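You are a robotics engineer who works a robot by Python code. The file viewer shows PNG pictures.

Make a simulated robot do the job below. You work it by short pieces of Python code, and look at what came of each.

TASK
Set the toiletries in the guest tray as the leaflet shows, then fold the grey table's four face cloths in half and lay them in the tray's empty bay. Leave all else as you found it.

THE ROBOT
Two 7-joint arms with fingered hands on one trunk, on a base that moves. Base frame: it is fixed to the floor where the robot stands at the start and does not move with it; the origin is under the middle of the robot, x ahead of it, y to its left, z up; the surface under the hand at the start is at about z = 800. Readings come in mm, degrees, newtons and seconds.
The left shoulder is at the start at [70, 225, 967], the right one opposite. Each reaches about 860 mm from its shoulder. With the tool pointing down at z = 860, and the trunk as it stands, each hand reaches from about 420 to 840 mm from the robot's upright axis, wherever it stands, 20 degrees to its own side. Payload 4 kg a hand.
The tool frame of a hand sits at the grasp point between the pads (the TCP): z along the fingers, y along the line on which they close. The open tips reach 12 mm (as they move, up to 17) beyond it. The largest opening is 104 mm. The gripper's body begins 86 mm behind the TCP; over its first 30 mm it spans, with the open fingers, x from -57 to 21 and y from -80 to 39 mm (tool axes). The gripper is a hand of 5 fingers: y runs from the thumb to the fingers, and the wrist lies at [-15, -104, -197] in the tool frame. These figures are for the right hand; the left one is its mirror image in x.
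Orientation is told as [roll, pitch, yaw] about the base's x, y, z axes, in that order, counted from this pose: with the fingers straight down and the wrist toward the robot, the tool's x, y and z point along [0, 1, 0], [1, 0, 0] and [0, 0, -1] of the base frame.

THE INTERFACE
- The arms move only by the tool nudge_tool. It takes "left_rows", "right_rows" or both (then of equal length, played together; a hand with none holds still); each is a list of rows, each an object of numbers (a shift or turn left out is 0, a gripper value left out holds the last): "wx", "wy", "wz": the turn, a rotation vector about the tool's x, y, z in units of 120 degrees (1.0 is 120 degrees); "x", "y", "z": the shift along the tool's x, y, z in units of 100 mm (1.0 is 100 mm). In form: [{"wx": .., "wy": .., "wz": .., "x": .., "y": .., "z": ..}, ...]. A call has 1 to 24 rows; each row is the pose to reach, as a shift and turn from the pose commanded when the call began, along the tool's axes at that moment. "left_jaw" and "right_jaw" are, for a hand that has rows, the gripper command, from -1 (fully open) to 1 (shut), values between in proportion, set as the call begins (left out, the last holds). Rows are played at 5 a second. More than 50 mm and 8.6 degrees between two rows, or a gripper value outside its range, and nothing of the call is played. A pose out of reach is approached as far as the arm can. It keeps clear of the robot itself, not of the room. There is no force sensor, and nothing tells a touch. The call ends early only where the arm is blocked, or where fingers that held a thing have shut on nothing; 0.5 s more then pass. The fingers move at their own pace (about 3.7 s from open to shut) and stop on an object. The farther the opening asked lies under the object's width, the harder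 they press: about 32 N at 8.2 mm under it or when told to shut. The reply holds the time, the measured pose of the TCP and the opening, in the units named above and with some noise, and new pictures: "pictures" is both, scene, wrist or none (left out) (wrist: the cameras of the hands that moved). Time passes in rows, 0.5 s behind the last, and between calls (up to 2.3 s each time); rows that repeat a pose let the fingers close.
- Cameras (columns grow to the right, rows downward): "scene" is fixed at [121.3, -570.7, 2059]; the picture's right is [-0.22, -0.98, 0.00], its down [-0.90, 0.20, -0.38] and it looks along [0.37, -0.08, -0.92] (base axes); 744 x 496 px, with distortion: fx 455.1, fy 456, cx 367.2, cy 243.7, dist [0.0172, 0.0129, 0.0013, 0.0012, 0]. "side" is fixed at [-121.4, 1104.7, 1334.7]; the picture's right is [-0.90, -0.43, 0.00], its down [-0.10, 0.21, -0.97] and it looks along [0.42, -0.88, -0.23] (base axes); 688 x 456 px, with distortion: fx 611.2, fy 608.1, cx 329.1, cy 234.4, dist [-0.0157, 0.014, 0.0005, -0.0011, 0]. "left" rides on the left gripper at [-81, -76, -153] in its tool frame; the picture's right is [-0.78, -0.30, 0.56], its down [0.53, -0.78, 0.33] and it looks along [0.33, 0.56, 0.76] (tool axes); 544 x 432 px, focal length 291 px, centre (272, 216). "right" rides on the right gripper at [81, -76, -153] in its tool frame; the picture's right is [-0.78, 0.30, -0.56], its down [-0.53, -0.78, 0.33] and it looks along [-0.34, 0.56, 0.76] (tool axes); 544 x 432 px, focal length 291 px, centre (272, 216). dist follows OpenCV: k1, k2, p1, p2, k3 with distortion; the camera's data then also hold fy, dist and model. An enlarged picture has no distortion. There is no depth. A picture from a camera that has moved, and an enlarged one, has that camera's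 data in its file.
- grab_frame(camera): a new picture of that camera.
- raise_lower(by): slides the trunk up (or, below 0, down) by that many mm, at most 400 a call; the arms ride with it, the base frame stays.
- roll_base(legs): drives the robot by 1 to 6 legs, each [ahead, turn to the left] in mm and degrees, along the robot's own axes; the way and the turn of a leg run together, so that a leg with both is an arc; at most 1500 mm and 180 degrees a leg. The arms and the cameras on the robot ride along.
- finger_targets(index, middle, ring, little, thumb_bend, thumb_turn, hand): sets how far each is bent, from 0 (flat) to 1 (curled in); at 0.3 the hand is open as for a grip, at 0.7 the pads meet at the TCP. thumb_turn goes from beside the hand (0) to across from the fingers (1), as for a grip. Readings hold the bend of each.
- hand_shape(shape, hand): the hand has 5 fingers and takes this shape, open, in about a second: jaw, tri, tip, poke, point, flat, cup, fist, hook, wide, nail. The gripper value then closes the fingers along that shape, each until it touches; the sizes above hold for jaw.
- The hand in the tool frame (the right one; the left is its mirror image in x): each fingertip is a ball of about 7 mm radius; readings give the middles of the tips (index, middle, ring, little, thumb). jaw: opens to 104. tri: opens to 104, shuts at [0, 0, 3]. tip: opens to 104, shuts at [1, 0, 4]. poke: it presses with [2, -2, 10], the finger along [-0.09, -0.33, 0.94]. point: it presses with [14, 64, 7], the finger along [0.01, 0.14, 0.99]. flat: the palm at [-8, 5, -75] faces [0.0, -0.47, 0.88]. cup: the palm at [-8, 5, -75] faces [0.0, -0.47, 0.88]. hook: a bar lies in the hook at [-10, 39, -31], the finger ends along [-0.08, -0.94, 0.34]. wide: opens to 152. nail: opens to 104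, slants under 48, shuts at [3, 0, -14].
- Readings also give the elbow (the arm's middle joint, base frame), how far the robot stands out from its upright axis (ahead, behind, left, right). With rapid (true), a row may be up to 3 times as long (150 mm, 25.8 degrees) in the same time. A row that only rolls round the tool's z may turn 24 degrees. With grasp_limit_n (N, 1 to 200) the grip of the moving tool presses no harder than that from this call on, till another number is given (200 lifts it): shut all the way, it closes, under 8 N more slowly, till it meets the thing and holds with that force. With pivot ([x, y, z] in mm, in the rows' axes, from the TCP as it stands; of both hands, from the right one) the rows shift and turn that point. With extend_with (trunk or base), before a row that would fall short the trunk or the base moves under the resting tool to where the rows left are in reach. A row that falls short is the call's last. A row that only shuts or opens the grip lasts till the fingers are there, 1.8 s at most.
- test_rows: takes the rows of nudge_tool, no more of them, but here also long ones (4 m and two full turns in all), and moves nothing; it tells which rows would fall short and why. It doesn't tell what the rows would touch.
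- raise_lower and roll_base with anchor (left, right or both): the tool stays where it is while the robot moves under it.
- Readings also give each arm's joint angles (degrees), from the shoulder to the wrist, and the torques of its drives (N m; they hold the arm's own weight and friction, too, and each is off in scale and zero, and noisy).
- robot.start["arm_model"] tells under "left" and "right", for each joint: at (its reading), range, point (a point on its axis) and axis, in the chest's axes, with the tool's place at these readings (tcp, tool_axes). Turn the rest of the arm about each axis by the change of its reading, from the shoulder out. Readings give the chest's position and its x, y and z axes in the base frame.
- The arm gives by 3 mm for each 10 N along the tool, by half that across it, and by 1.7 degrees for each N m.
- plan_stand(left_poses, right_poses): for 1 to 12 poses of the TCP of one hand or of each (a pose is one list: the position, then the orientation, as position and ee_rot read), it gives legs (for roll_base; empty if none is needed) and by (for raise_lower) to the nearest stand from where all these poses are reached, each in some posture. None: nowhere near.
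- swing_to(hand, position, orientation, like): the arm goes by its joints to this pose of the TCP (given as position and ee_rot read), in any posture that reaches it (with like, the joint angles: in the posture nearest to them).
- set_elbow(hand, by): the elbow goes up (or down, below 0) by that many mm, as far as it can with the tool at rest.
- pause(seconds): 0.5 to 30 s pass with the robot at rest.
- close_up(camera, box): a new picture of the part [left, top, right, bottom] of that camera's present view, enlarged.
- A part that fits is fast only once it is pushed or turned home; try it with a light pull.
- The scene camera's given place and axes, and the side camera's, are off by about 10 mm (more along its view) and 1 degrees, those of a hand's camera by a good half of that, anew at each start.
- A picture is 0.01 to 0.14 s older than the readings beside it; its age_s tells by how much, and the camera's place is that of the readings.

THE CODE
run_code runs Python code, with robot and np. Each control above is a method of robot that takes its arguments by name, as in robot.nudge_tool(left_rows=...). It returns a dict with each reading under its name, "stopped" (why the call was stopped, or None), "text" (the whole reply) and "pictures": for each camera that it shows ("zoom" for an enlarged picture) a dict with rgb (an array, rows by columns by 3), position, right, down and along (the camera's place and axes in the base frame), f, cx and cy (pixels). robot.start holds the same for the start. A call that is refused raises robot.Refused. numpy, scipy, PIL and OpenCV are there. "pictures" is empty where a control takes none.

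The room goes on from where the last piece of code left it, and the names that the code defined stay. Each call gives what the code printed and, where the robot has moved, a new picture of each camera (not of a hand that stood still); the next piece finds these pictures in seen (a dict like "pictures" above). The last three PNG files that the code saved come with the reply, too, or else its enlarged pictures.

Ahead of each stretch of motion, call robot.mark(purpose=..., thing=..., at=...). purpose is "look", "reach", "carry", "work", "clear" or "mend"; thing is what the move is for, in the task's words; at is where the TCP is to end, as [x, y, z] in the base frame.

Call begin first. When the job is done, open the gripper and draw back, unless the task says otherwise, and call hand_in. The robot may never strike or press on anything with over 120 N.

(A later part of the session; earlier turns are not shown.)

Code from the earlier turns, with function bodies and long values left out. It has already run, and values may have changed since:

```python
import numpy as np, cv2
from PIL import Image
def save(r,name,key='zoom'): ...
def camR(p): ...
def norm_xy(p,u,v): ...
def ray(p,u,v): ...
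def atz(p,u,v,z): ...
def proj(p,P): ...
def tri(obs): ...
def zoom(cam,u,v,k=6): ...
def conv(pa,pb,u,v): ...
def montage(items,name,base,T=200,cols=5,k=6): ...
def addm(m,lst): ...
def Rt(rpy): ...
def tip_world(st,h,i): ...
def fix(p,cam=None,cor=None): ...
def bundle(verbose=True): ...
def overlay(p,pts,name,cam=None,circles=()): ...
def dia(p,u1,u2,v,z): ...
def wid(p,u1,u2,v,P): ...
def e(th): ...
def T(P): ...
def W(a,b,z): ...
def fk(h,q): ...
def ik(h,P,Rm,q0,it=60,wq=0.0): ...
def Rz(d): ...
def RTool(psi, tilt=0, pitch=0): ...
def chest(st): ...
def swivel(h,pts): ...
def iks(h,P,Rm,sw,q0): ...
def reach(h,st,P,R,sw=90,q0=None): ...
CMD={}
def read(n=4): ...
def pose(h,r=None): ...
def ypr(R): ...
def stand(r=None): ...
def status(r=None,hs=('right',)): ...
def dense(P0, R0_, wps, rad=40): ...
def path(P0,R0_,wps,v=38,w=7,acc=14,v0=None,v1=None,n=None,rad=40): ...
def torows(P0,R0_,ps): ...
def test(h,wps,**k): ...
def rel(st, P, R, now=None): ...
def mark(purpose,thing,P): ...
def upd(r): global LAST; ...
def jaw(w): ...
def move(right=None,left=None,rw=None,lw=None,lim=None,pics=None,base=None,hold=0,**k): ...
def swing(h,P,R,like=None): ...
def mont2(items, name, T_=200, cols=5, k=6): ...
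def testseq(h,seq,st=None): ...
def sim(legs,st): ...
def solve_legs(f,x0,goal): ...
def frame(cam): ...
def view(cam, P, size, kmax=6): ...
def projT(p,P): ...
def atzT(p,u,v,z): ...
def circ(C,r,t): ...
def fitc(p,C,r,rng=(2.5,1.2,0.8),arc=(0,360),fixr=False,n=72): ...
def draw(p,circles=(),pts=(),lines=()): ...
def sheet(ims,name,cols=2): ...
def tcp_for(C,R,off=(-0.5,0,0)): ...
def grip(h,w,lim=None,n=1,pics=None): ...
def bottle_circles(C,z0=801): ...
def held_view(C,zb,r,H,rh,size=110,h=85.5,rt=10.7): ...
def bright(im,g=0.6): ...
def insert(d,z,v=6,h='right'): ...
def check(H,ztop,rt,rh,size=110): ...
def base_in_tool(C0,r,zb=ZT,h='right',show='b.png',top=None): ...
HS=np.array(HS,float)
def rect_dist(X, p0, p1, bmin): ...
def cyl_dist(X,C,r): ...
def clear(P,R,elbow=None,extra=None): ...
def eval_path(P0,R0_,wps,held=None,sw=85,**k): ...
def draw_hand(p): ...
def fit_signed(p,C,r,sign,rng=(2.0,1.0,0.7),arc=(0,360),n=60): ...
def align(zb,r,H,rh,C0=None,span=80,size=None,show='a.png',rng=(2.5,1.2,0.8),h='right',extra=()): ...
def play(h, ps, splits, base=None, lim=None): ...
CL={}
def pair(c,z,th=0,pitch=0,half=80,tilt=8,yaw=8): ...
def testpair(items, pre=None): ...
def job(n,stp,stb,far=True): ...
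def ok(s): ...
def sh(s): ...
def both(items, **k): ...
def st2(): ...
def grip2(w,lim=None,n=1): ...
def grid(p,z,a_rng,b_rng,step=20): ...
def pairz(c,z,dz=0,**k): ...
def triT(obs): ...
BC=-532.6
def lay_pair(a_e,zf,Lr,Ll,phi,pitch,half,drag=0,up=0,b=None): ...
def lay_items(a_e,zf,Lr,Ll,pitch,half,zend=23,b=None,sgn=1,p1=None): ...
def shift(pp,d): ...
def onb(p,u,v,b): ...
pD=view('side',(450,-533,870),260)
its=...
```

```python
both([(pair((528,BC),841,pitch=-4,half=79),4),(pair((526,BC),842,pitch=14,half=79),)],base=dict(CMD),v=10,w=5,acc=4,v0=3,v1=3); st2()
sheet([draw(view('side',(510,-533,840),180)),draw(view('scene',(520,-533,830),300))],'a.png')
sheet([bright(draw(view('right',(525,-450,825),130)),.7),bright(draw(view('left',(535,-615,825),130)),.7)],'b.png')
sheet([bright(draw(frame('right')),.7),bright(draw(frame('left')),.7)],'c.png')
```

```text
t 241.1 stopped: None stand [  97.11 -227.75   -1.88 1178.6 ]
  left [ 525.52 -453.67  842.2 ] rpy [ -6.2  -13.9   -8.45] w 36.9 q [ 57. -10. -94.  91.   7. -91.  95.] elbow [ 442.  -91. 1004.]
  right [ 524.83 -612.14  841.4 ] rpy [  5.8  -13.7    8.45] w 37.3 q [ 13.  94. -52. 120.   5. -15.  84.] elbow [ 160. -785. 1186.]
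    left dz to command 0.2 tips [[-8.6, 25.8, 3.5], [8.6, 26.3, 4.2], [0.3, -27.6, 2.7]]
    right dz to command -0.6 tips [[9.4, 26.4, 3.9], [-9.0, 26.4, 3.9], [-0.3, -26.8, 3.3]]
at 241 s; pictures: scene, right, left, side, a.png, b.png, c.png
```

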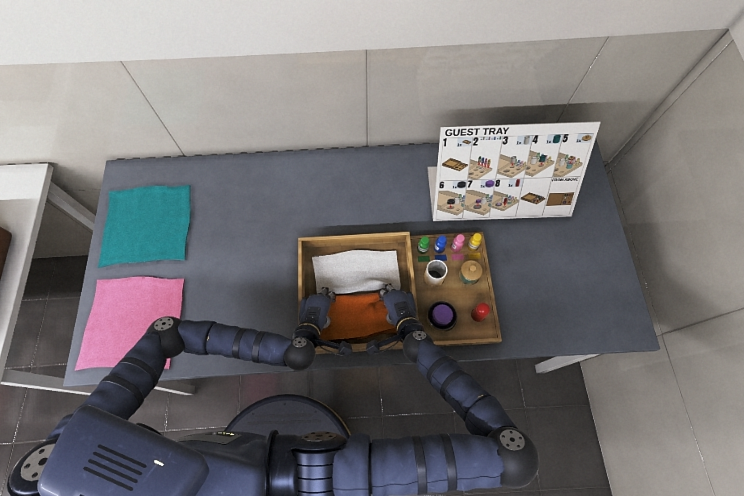

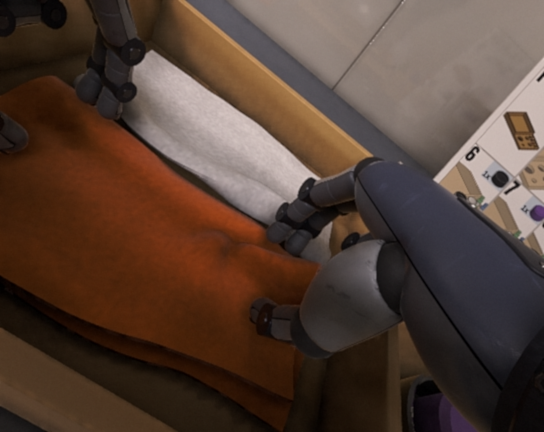

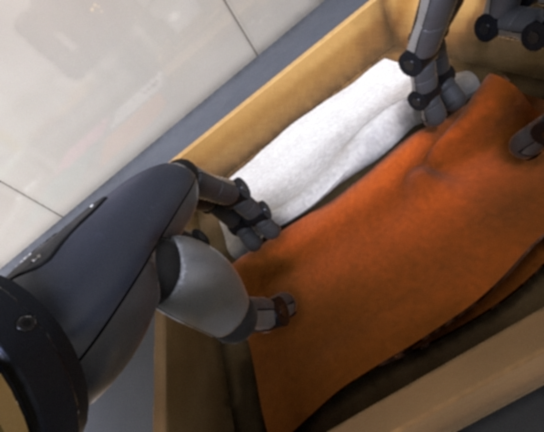

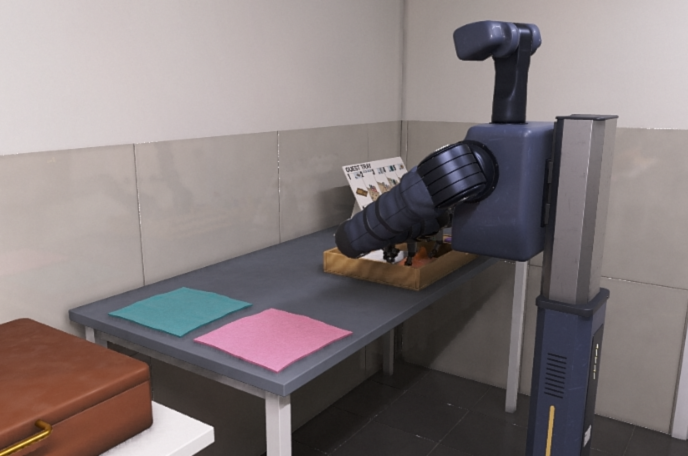

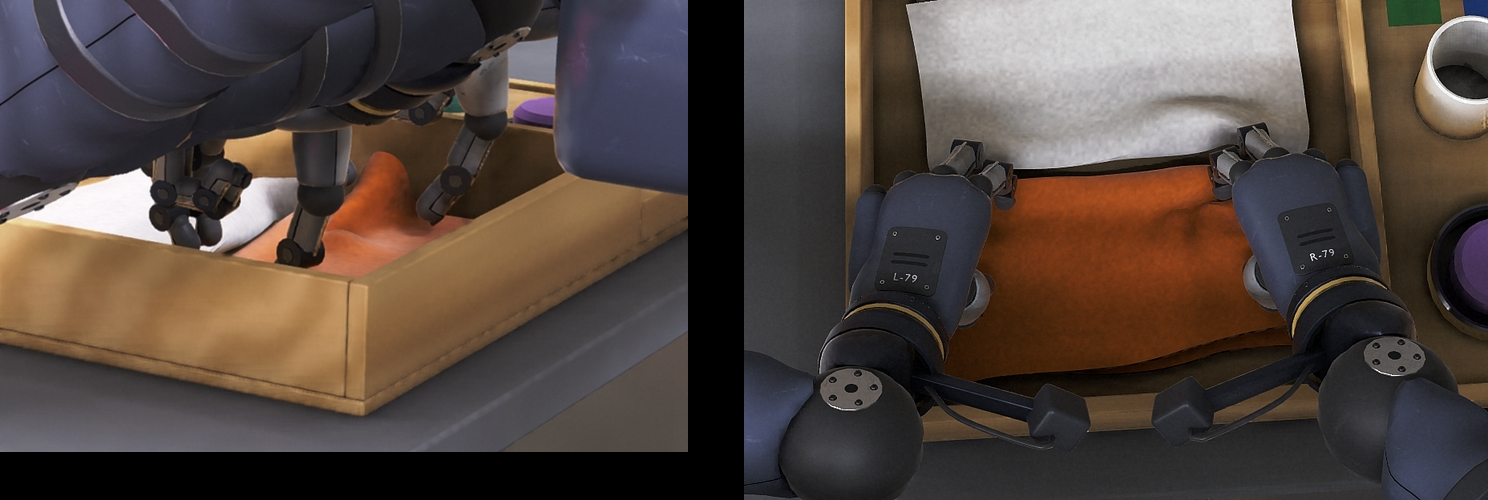

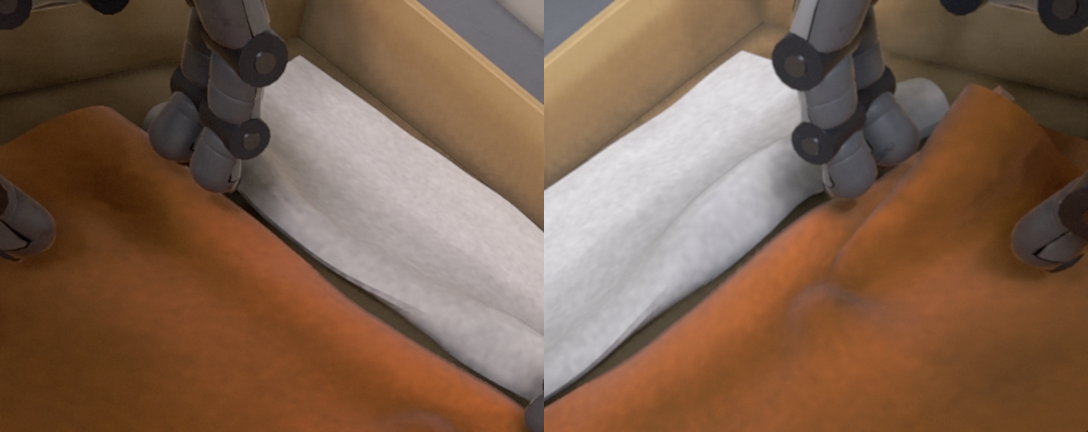

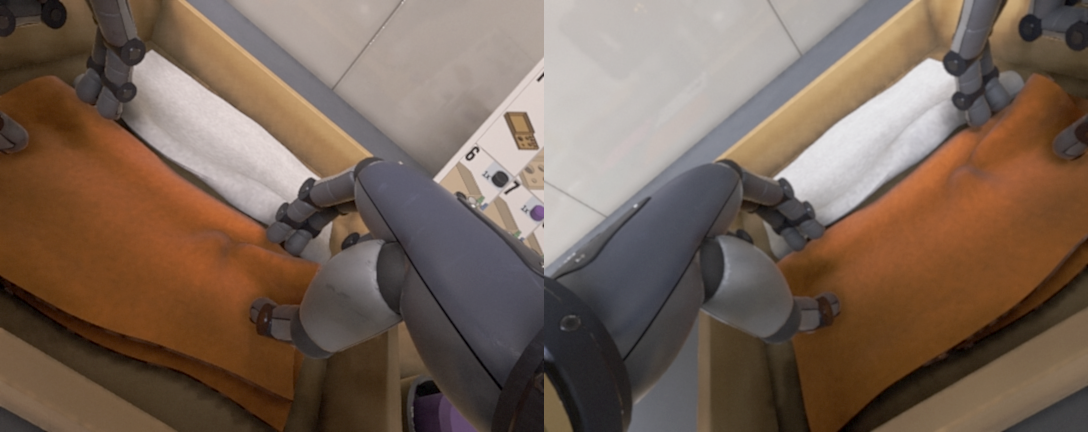

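```python
both([(pair((526,BC),915,pitch=6,half=79),30),(pair((530,-440),935,pitch=3,half=80),)],base=dict(CMD),v=22,acc=5,v0=4,v1=10); st2()
pS=view('scene',(560,-533,820),340)
sheet([draw(view('side',(520,-560,830),180)),draw(pS)],'a.png')
sheet([bright(draw(frame('right')),.7),bright(draw(frame('left')),.7)],'b.png')
```

```text
t 243.8 stopped: None stand [  97.   -228.27   -1.88 1178.1 ]
  left [ 530.16 -360.35  935.  ] rpy [-7.9  -2.9  -8.15] w 36.9 q [ 72.   6. -85. 112.  33. -96.  94.] elbow [ 489.   -2. 1076.]
  right [ 529.57 -520.62  934.1 ] rpy [ 7.4  -3.    8.05] w 37.3 q [-33. 106.  14. 133.  51. -35.  66.] elbow [ 217. -773. 1248.]
    left dz to command 0.0 tips [[-8.6, 25.8, 3.5], [8.6, 26.3, 4.2], [0.3, -27.6, 2.7]]
    right dz to command -0.9 tips [[9.4, 26.4, 3.9], [-9.0, 26.4, 3.9], [-0.3, -26.8, 3.3]]
at 244 s; pictures: scene, right, left, side, a.png, b.png
```

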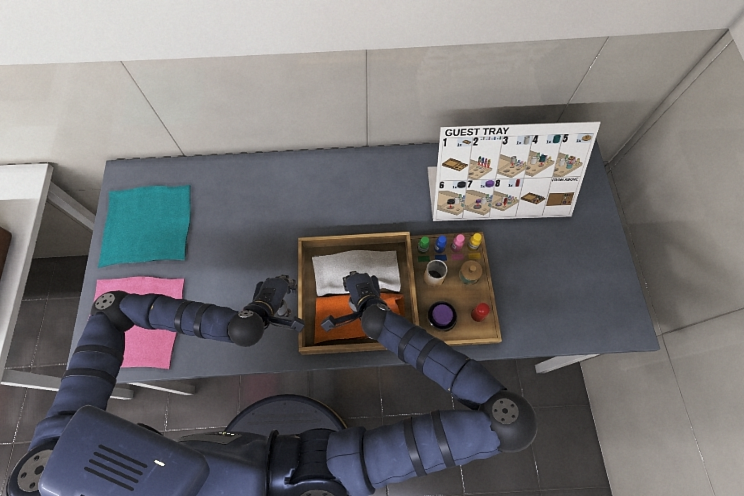

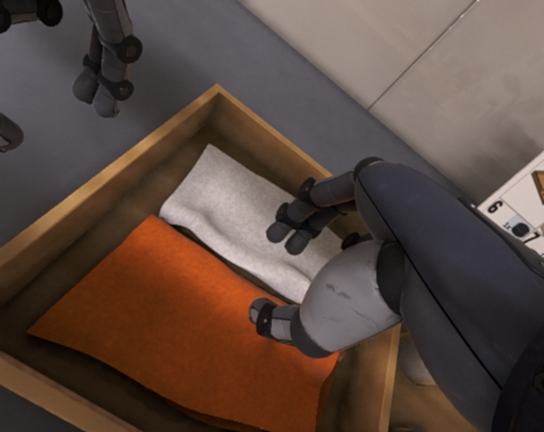

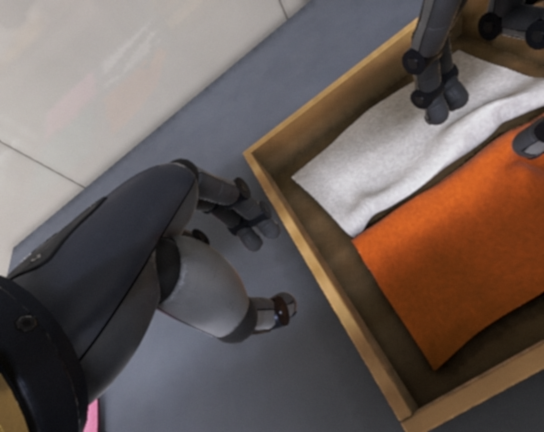

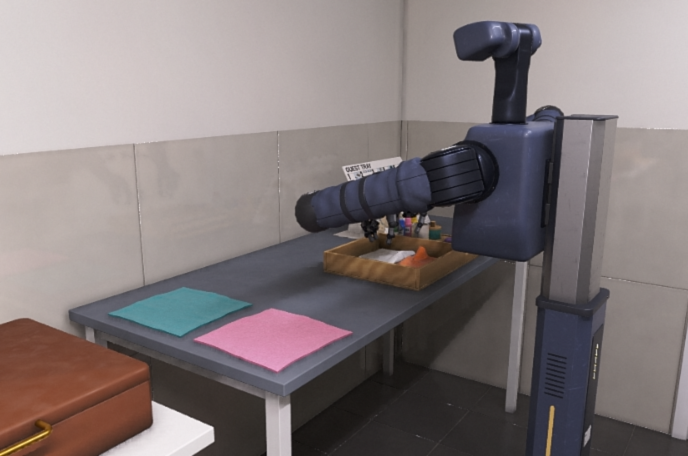

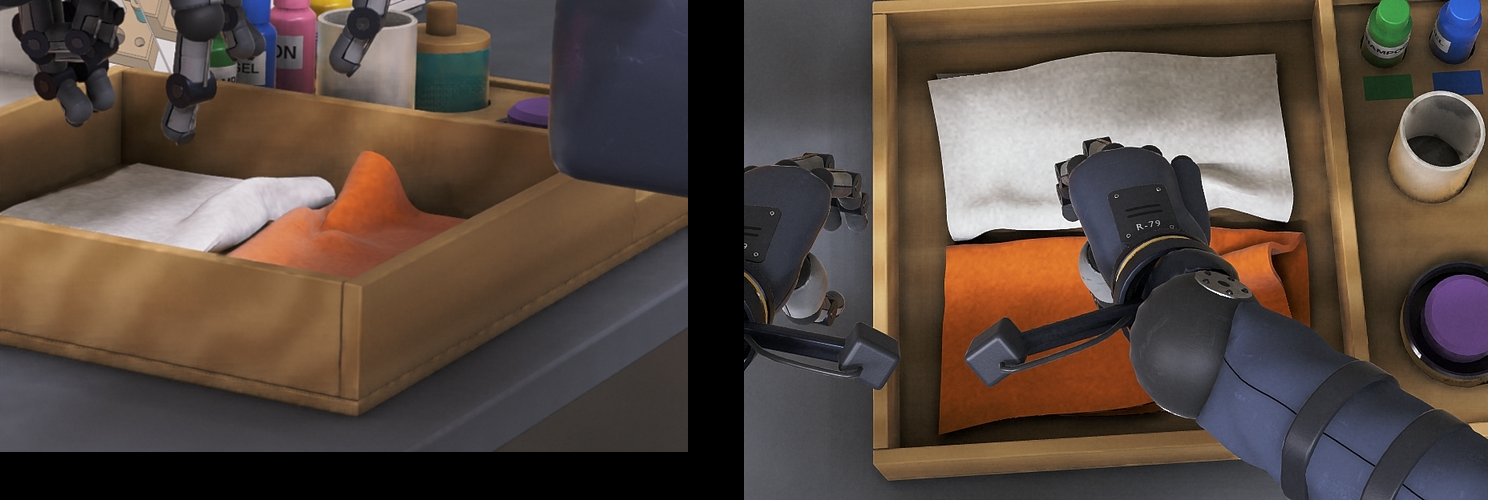

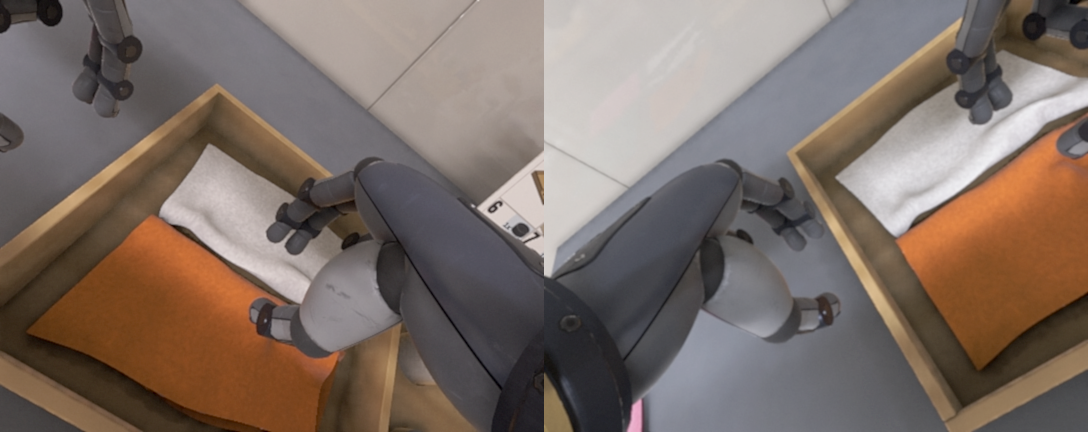

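```python
pS=view('scene',(545,-630,825),100); pD=view('side',(545,-630,825),100); pR=view('right',(530,-630,825),150)
sheet([bright(draw(pS).crop((222,100,522,400)).resize((750,750),Image.LANCZOS),.7),bright(draw(pD).crop((194,76,494,376)).resize((750,750),Image.LANCZOS),.7)],'a.png')
sheet([bright(draw(pR),.6)],'b.png')
```

```text
at 244 s; pictures: a.png, b.png
```

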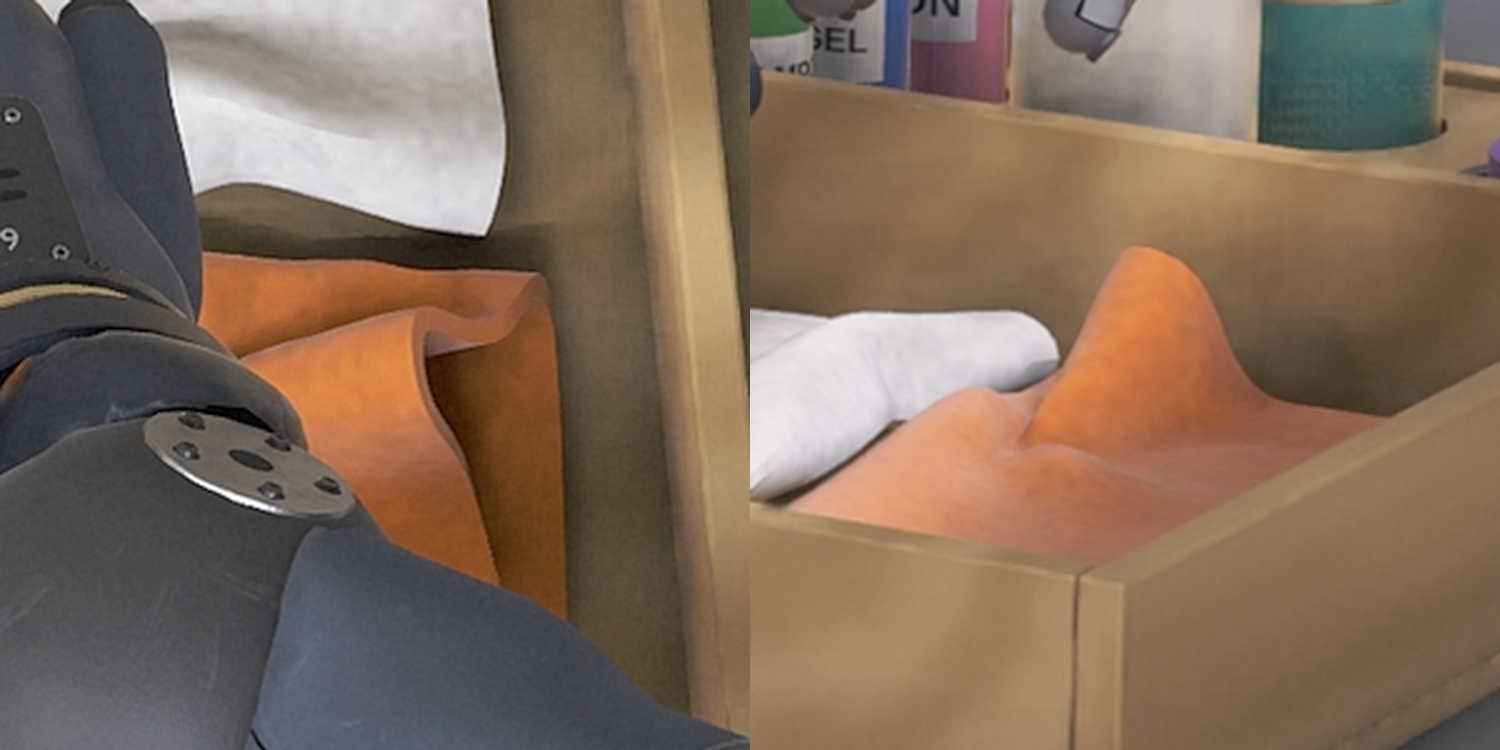

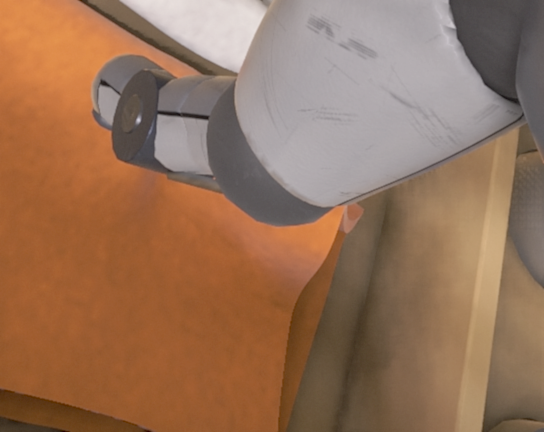

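```python
RLh=pair((0,0),0,pitch=2)['left'][1]; RRh=RTool(8,0,2)
wl=[((482,-448,905),RLh,25),((482,-450,824.8),RLh)]; wr=[((549,-562,885),RRh,20),((549,-566,833),RRh)]
print(testpair([(None,dict(left=a[:2],right=b[:2])) for a,b in zip(wl,wr)]+[(None,dict(left=wl[-1],right=((546,-619,831),RRh)))]))
def handX(h,P,R): 
    X=HS[:,:3].copy(); r=HS[:,3].copy(); r[-2]=21
    if h=='left': X[:,0]*=-1
    return np.array(P)+X@R.T,r
def gap(l,r):
    A,ra=handX('left',*l[:2]); B,rb=handX('right',*r[:2]); return (np.linalg.norm(A[:,None]-B[None],axis=2)-ra[:,None]-rb[None]).min()
pl_=path(*pose('left'),wl,n=12); pr_=path(*pose('right'),wr,n=12); print([round(gap(a,b)) for a,b in zip(pl_,pr_)])
```

```text
every row is in reach
[15, 10, 3, 1, 7, 21, 25, 25, 24, 23, 23, 22]
at 244 s; pictures: scene, side
```

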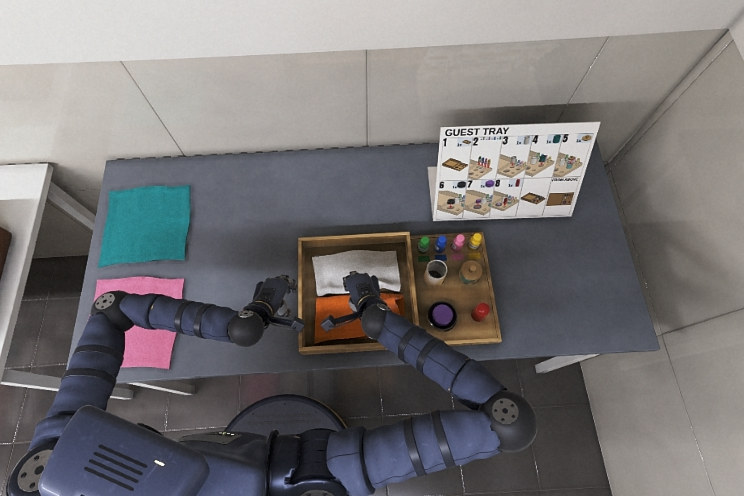

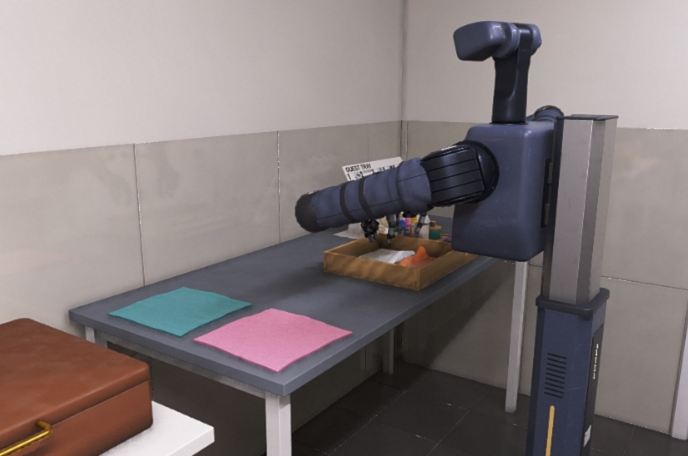

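```python
RR8=RTool(8,6,2)
wl=[((482,-420,915),RLh,30),((482,-450,875),RLh,20),((482,-450,824.8),RLh)]; wr=[((549,-572,900),RR8,25),((549,-572,834),RR8)]
pl_=path(*pose('left'),wl,n=12); pr_=path(*pose('right'),wr,n=12); g=[round(gap(a,b)) for a,b in zip(pl_,pr_)]; print(g,[np.round(a[0]) for a in pl_])
if min(g)>=14:
    mark('mend','orange face cloth',(546,-619,831))
    move(left=wl,right=wr,rw=8,v=18,acc=3,v0=4,v1=1.5); st2()
    move(right=[((546,-619,831),RRh)],v=9,acc=3,v0=3,v1=2); st2()
    pS=view('scene',(530,-590,825),200); pD=view('side',(530,-600,835),130)
    sheet([draw(pS),draw(pD)],'a.png')
    sheet([bright(draw(frame('right')),.7),bright(draw(frame('left')),.7)],'b.png')
```

```text
[18, 16, 16, 20, 27, 32, 30, 27, 27, 27, 27, 27] [array([ 527., -364.,  934.]), array([ 521., -372.,  931.]), array([ 512., -382.,  928.]), array([ 501., -396.,  923.]), array([ 490., -412.,  916.]), array([ 483., -428.,  903.]), array([ 482., -441.,  887.]), array([ 482., -449.,  868.]), array([ 482., -450.,  851.]), array([ 482., -450.,  838.]), array([ 482., -450.,  829.]), array([ 482., -450.,  825.])]
t 247.3 stopped: None stand [  96.8  -227.7    -1.88 1178.3 ]
  left [ 482.45 -449.49  825.8 ] rpy [-7.4  -2.   -8.25] w 37.3 q [ 57. -10. -93.  94.  18. -92.  96.] elbow [ 440.  -89. 1000.]
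  right [ 548.62 -571.78  834.4 ] rpy [ 6.1  -1.7   8.05] w 8.1 q [-58. 108.  20. 118.  32. -22.  76.] elbow [ 254. -769. 1222.]
    left dz to command 1.0 tips [[-8.6, 25.8, 3.5], [8.6, 26.3, 4.2], [0.3, -27.6, 2.7]]
    right dz to command 0.4 tips [[8.3, 11.0, 3.4], [-8.5, 10.7, 3.6], [0.6, -11.9, 2.6]]
t 249.2 stopped: None stand [  96.7  -227.71   -1.87 1178.3 ]
  left [ 482.28 -449.72  825.9 ] rpy [-7.4  -2.   -8.15] w 37.4 q [ 57. -10. -93.  93.  18. -92.  96.] elbow [ 440.  -90. 1000.]
  right [ 545.47 -618.64  830.9 ] rpy [-0.1  -2.    7.85] w 8.1 q [-51. 105.  13. 116.  32. -24.  69.] elbow [ 232. -774. 1221.]
    left dz to command 1.1 tips [[-8.6, 25.8, 3.5], [8.6, 26.3, 4.2], [0.3, -27.6, 2.7]]
    right dz to command -0.1 tips [[8.3, 11.0, 3.4], [-8.5, 10.7, 3.6], [0.6, -11.9, 2.6]]
at 249 s; pictures: scene, right, left, side, a.png, b.png
```

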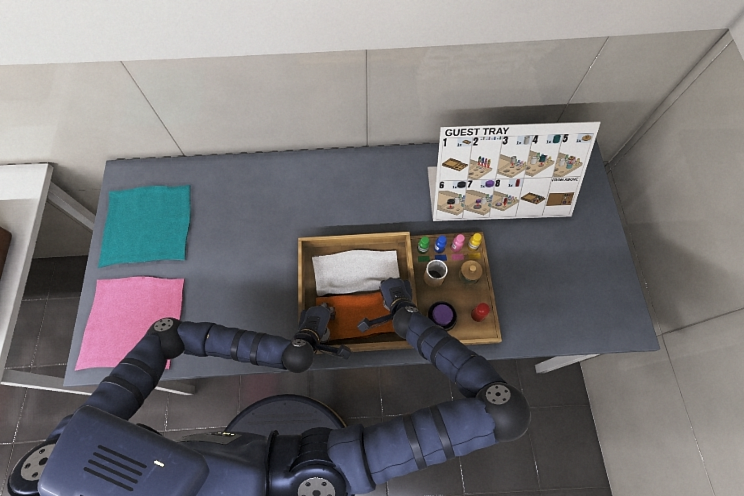

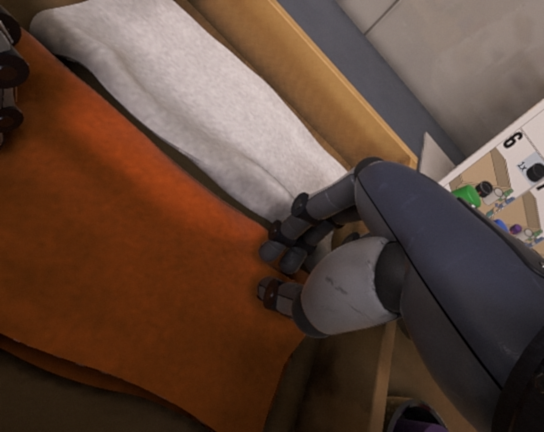

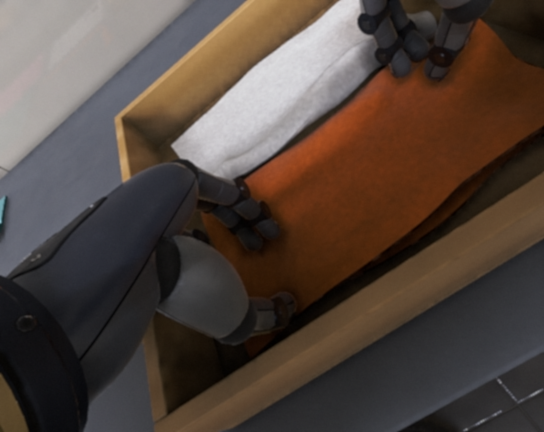

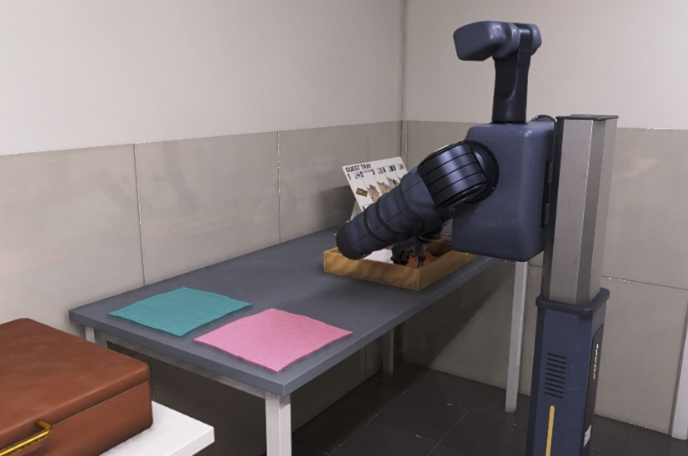

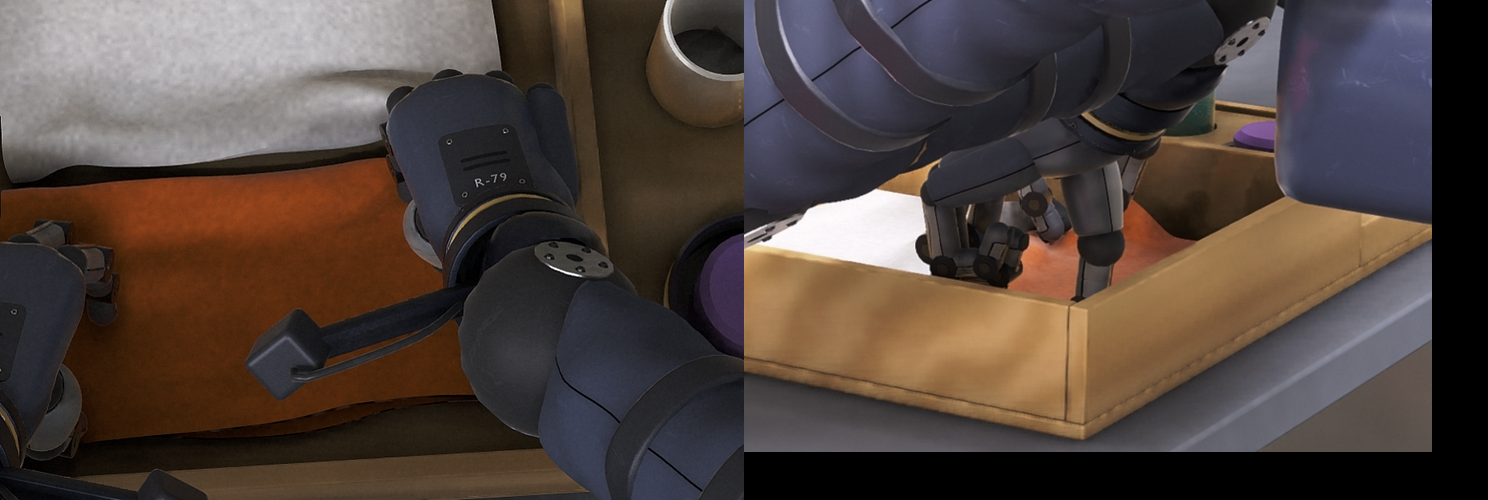

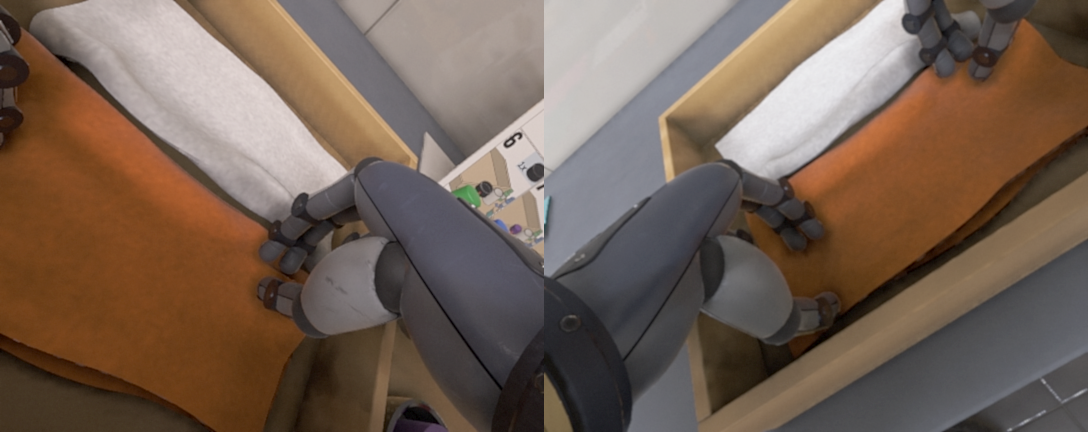

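```python
c,th=CL['pink']
upp=pair((535,-470),935,pitch=2,half=82)
print(testpair([(None,dict(left=((482,-450,905),RLh),right=((545,-615,905),RR8))),(None,upp)]))
print(testpair([(None,dict(left=((482,-450,905),RLh),right=((545,-615,905),RR8))),(None,upp),(None,pair((540,-100),925,pitch=2)),(None,pair(c,880,th,pitch=1)),(None,pair(c,813,th,pitch=1)),(None,pair(c,990,th,pitch=1)),(None,pair((705,BC),990,pitch=14)),(None,pair((620,BC),840,pitch=14))]))
```

```text
every row is in reach
right hand would fall short: row 3, 4, 5, 6, 7 (row 3: joint 1, 2 at its end (1 is at the shoulder); short by 131.0 mm and 0.0 degrees; another posture of the arm reaches the last pose; with extend_with the robot looks for a place
at 249 s; pictures: scene, side
```

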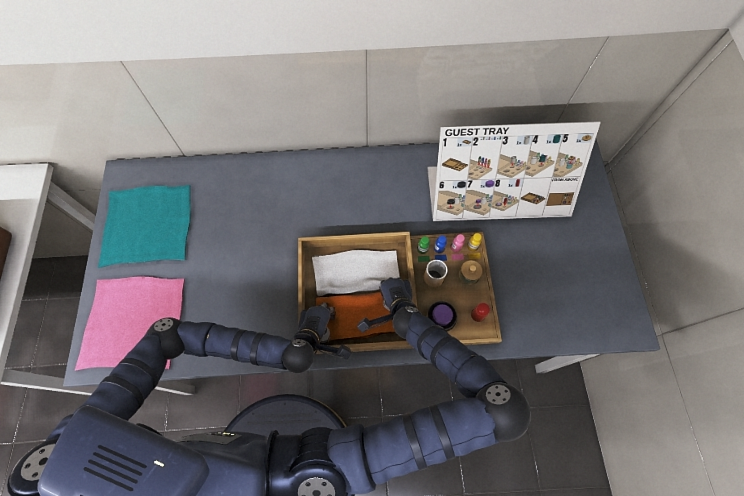

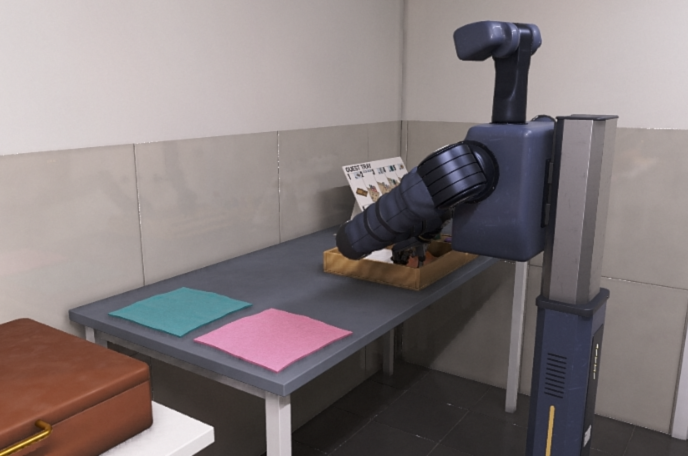

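```python
import inspect
st2()
print(CMD)
a=view('scene',(575,-532,820),420); b=view('side',(680,100,801),700); 
s=frame('scene')
sheet([Image.fromarray(a['rgb']),Image.fromarray(s['rgb'])],'a.png')
print(robot.start['arm_model']['right'])
```

```text
t 249.2 stopped: None stand [  96.7  -227.71   -1.87 1178.3 ]
  left [ 482.28 -449.72  825.9 ] rpy [-7.4  -2.   -8.15] w 37.4 q [ 57. -10. -93.  93.  18. -92.  96.] elbow [ 440.  -90. 1000.]
  right [ 545.47 -618.64  830.9 ] rpy [-0.1  -2.    7.85] w 8.1 q [-51. 105.  13. 116.  32. -24.  69.] elbow [ 232. -774. 1221.]
    left dz to command 1.1 tips [[-8.6, 25.8, 3.5], [8.6, 26.3, 4.2], [0.3, -27.6, 2.7]]
    right dz to command -0.1 tips [[8.3, 11.0, 3.4], [-8.5, 10.7, 3.6], [0.6, -11.9, 2.6]]
{'left': (array([ 482. , -450. ,  824.8]), array([[ 0.14,  0.99,  0.02],
       [ 0.98, -0.14, -0.14],
       [-0.13,  0.03, -0.99]])), 'right': (array([ 546., -619.,  831.]), array([[-0.14,  0.99,  0.03],
       [ 0.99,  0.14,  0.  ],
       [-0.  ,  0.03, -1.  ]]))}
{'at': [24.33, 127.06, -4.23, 120.19, 115.94, -57.71, 25.46], 'range': [[-66.0, 170.0], [-23.0, 147.0], [-147.0, 147.0], [2.0, 144.0], [-164.0, 164.0], [-115.0, 115.0], [-172.0, 172.0]], 'point': [[69.9, -154.9, 0.1], [69.9, -224.9, 0.1], [45.3, -303.9, 54.5], [6.5, -489.1, 188.5], [104.0, -467.3, 204.8], [300.3, -390.8, 211.8], [333.4, -390.8, 167.8]], 'axis': [[0.0, -1.0, 0.0001], [-0.9111, -0.0001, -0.4122], [-0.2484, -0.7979, 0.5492], [-0.2608, 0.6011, 0.7554], [0.9313, 0.3628, 0.0328], [0.3428, -0.9032, 0.2581], [0.6017, 0.0001, -0.7987]], 'slides': [False, False, False, False, False, False, False], 'tcp': [404.8, -375.8, 14.5], 'tool_axes': [[0.0006, 1.0, 0.0006], [1.0, -0.0006, -0.0001], [-0.0001, 0.0006, -1.0]]}
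at 249 s; pictures: a.png
```

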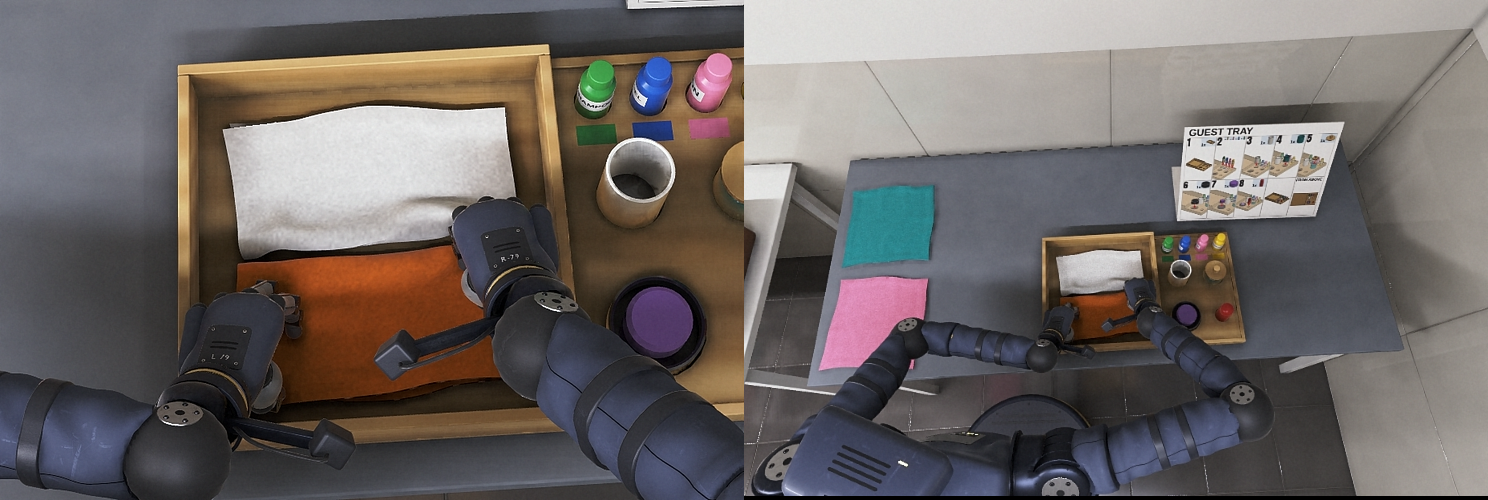

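```python
upp=pair((535,-470),935,pitch=2,half=82)
mark('clear','orange face cloth',upp['right'][0])
r=move(left=[(np.array([482,-450,905.]),RLh,25),upp['left']],right=[(np.array([545,-615,905.]),RR8,25),upp['right']],base=dict(CMD),v=34)
st2()
a=view('scene',(575,-532,820),420); b=view('side',(575,-532,820),300)
sheet([Image.fromarray(a['rgb']),Image.fromarray(b['rgb']),Image.fromarray(frame('left')['rgb']),Image.fromarray(frame('right')['rgb'])],'a.png')
```

```text
t 251.1 stopped: None stand [  97.19 -227.63   -1.88 1178.7 ]
  left [ 534.97 -387.42  935.  ] rpy [-7.4  -1.8  -8.15] w 37.6 q [ 75.   1. -87. 106.  37. -94.  96.] elbow [ 493.  -28. 1095.]
  right [ 534.51 -551.53  934.3 ] rpy [ 7.6  -2.1   7.75] w 8.1 q [-22. 116.  -3. 128.  52. -22.  70.] elbow [ 225. -752. 1306.]
    left dz to command 0.0 tips [[-8.6, 25.8, 3.5], [8.6, 26.3, 4.2], [0.3, -27.6, 2.7]]
    right dz to command -0.7 tips [[8.3, 11.0, 3.4], [-8.5, 10.7, 3.6], [0.6, -11.9, 2.6]]
at 251 s; pictures: scene, right, left, side, a.png
```

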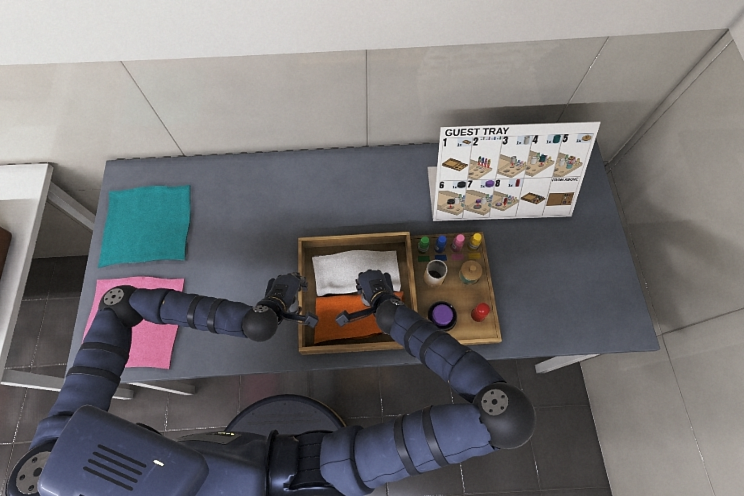

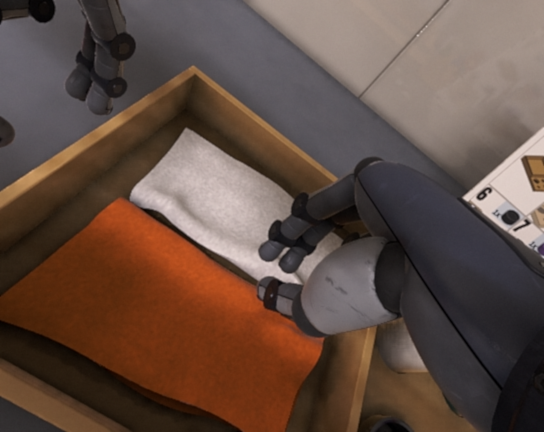

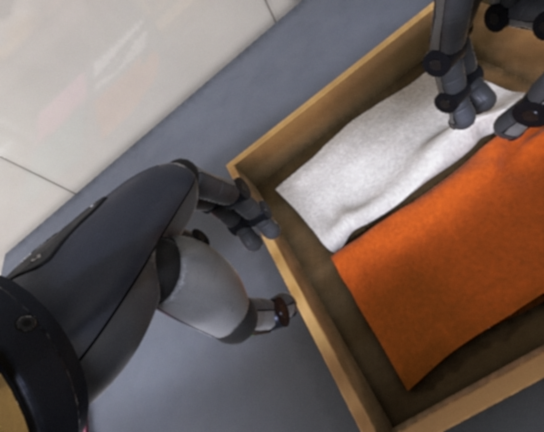

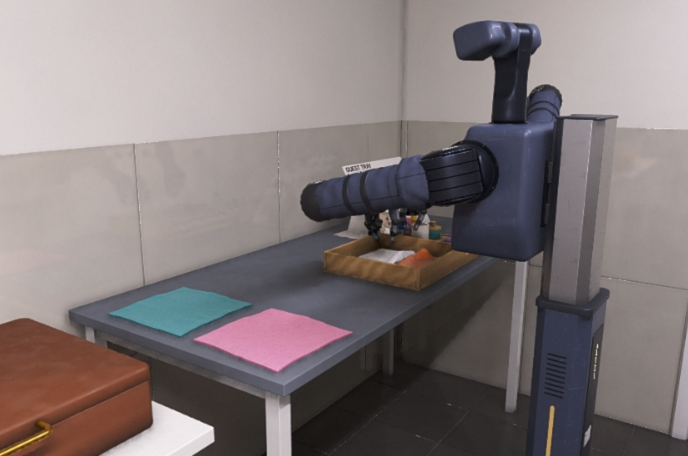

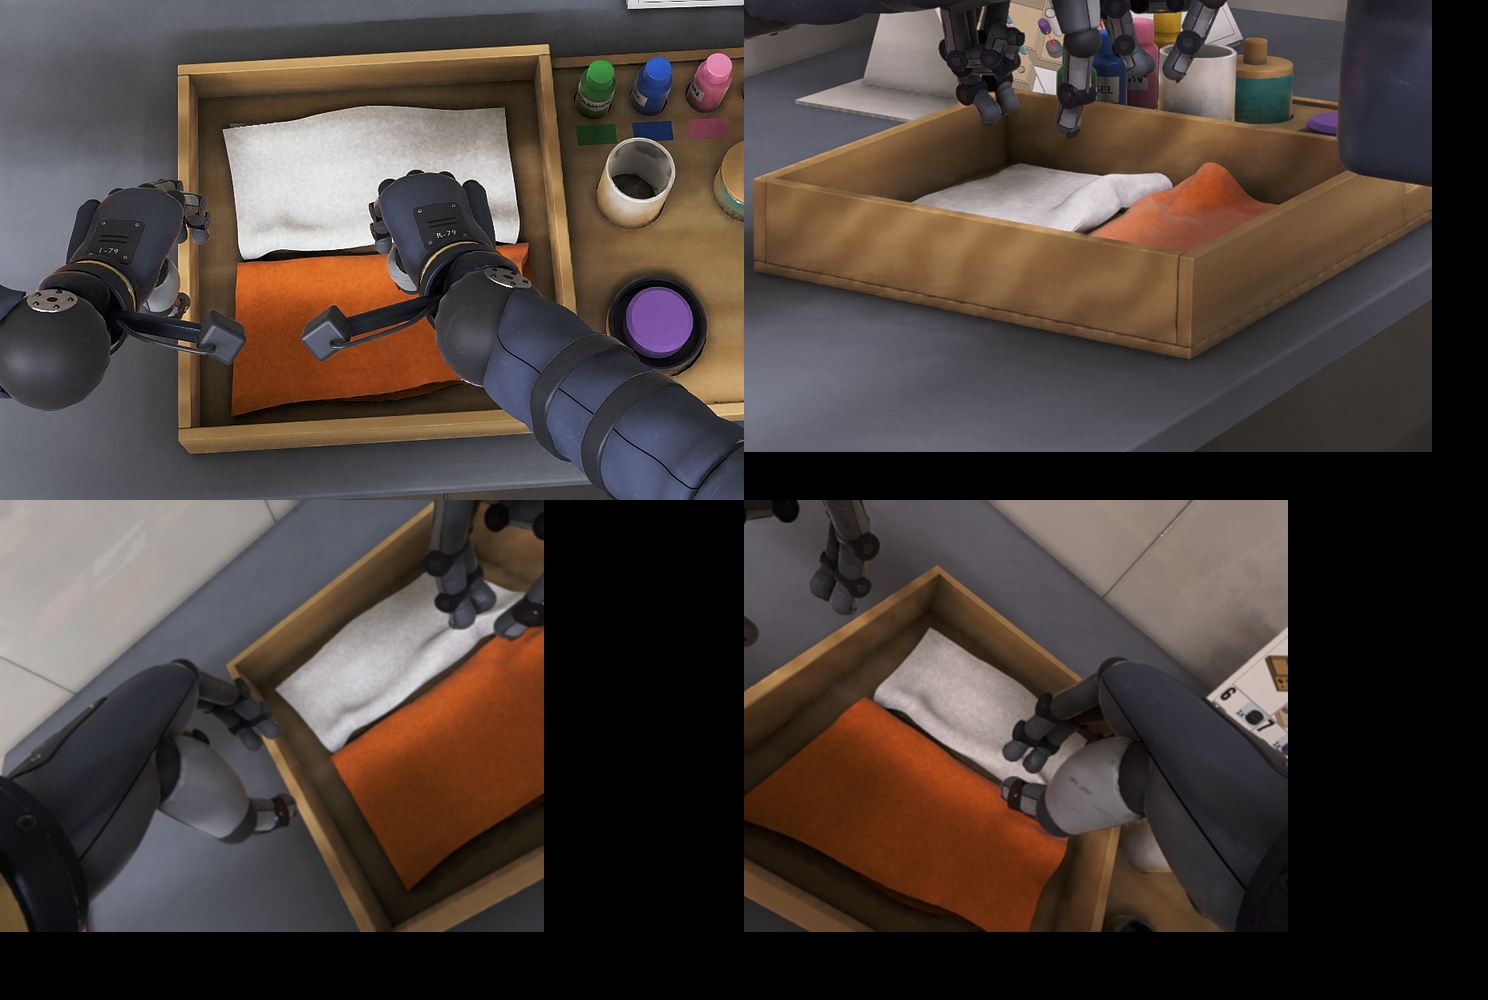

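```python
a=view('scene',(545,-640,825),220); b=view('side',(545,-640,830),160); c=view('right',(545,-650,825),130)
sheet([Image.fromarray(a['rgb']),Image.fromarray(b['rgb']),Image.fromarray(c['rgb'])],'a.png')
pa,pb,pc=a,b,c
```

```text
at 251 s; pictures: a.png
```

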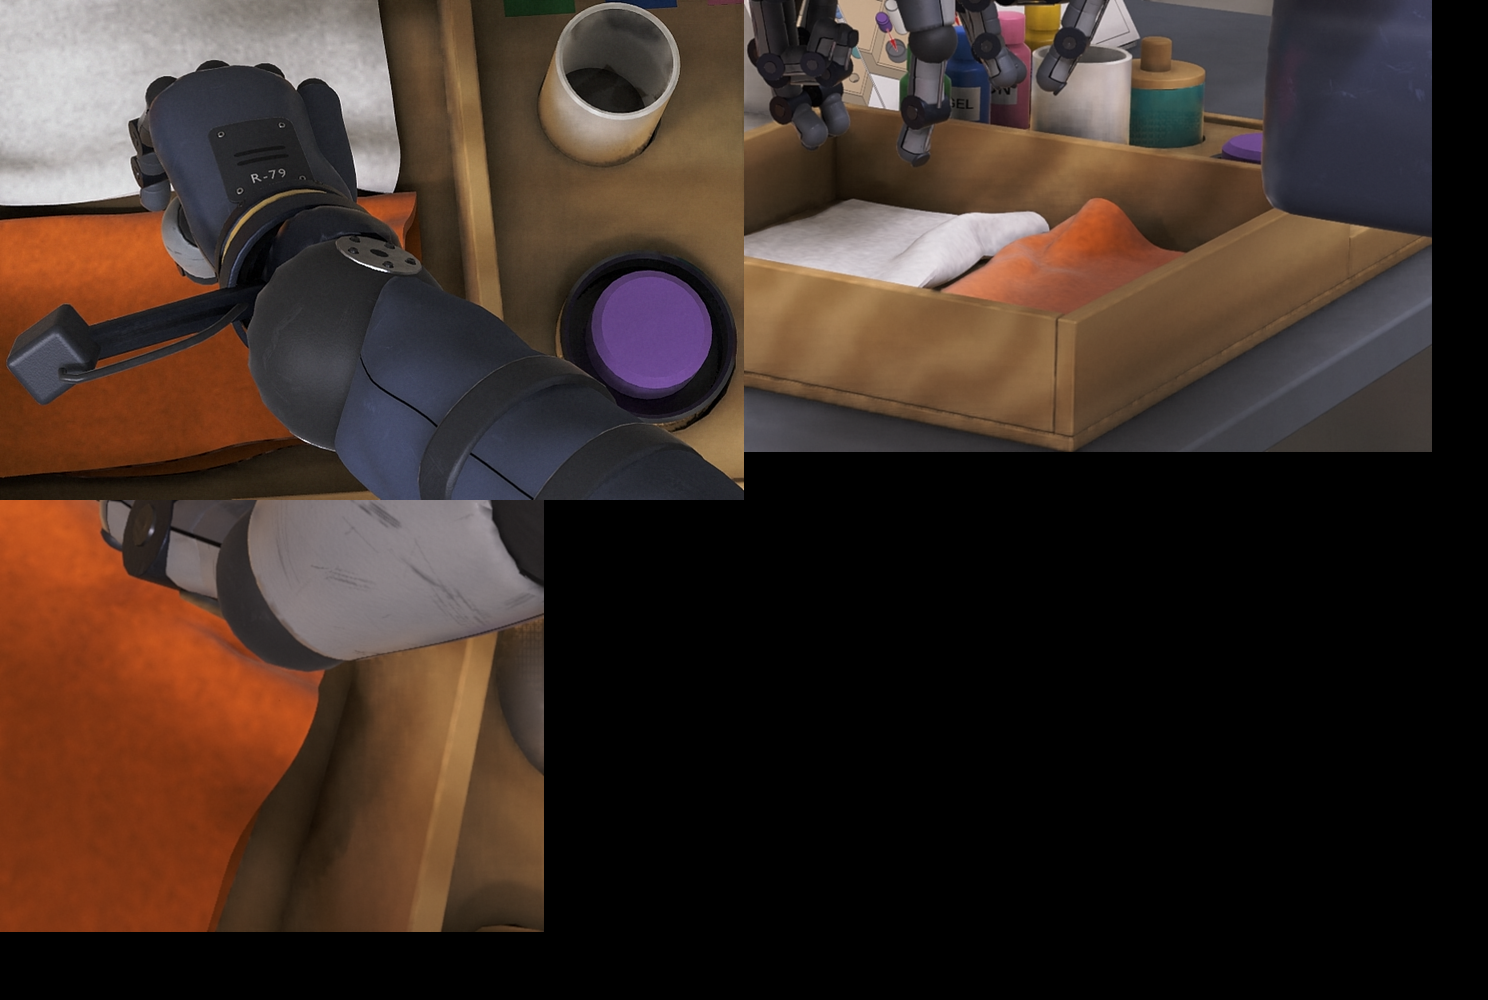

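```python
for bb in (-640,-655,-665):
    print(bb, onb(pb,1098-744,199,bb), onb(pb,1035-744,212,bb), onb(pb,1170-744,252,bb), onb(pb,852-744,200,bb))
print(atzT(pa,415,193,815), atzT(pa,415,193,840), atzT(pa,418,215,845))
cP,thP=CL['pink']
print(CL)
```

```text
-640 [ 538.56 -640.    844.98] [ 575.89 -640.    832.08] [ 495.45 -640.    822.33] [ 690.33 -640.    821.63]
-655 [ 545.89 -655.    840.61] [ 583.55 -655.    827.6 ] [ 502.4  -655.    817.77] [ 699.   -655.    817.06]
-665 [ 550.78 -665.    837.7 ] [ 588.66 -665.    824.61] [ 507.04 -665.    814.73] [ 704.77 -665.    814.01]
[ 573.91 -663.62  815.  ] [ 566.66 -661.3   840.  ] [ 554.67 -661.28  845.  ]
{'teal': (array([831.85,  98.75]), np.float64(1.9956870061618162)), 'orange': (array([ 832.03, -201.35]), np.float64(-4.08406966736483)), 'pink': (array([531.61,  98.96]), np.float64(-2.956048610026741)), 'white': (array([ 531.51, -201.53]), np.float64(1.090947462763296))}
at 251 s; pictures: none, as the robot has not moved
```

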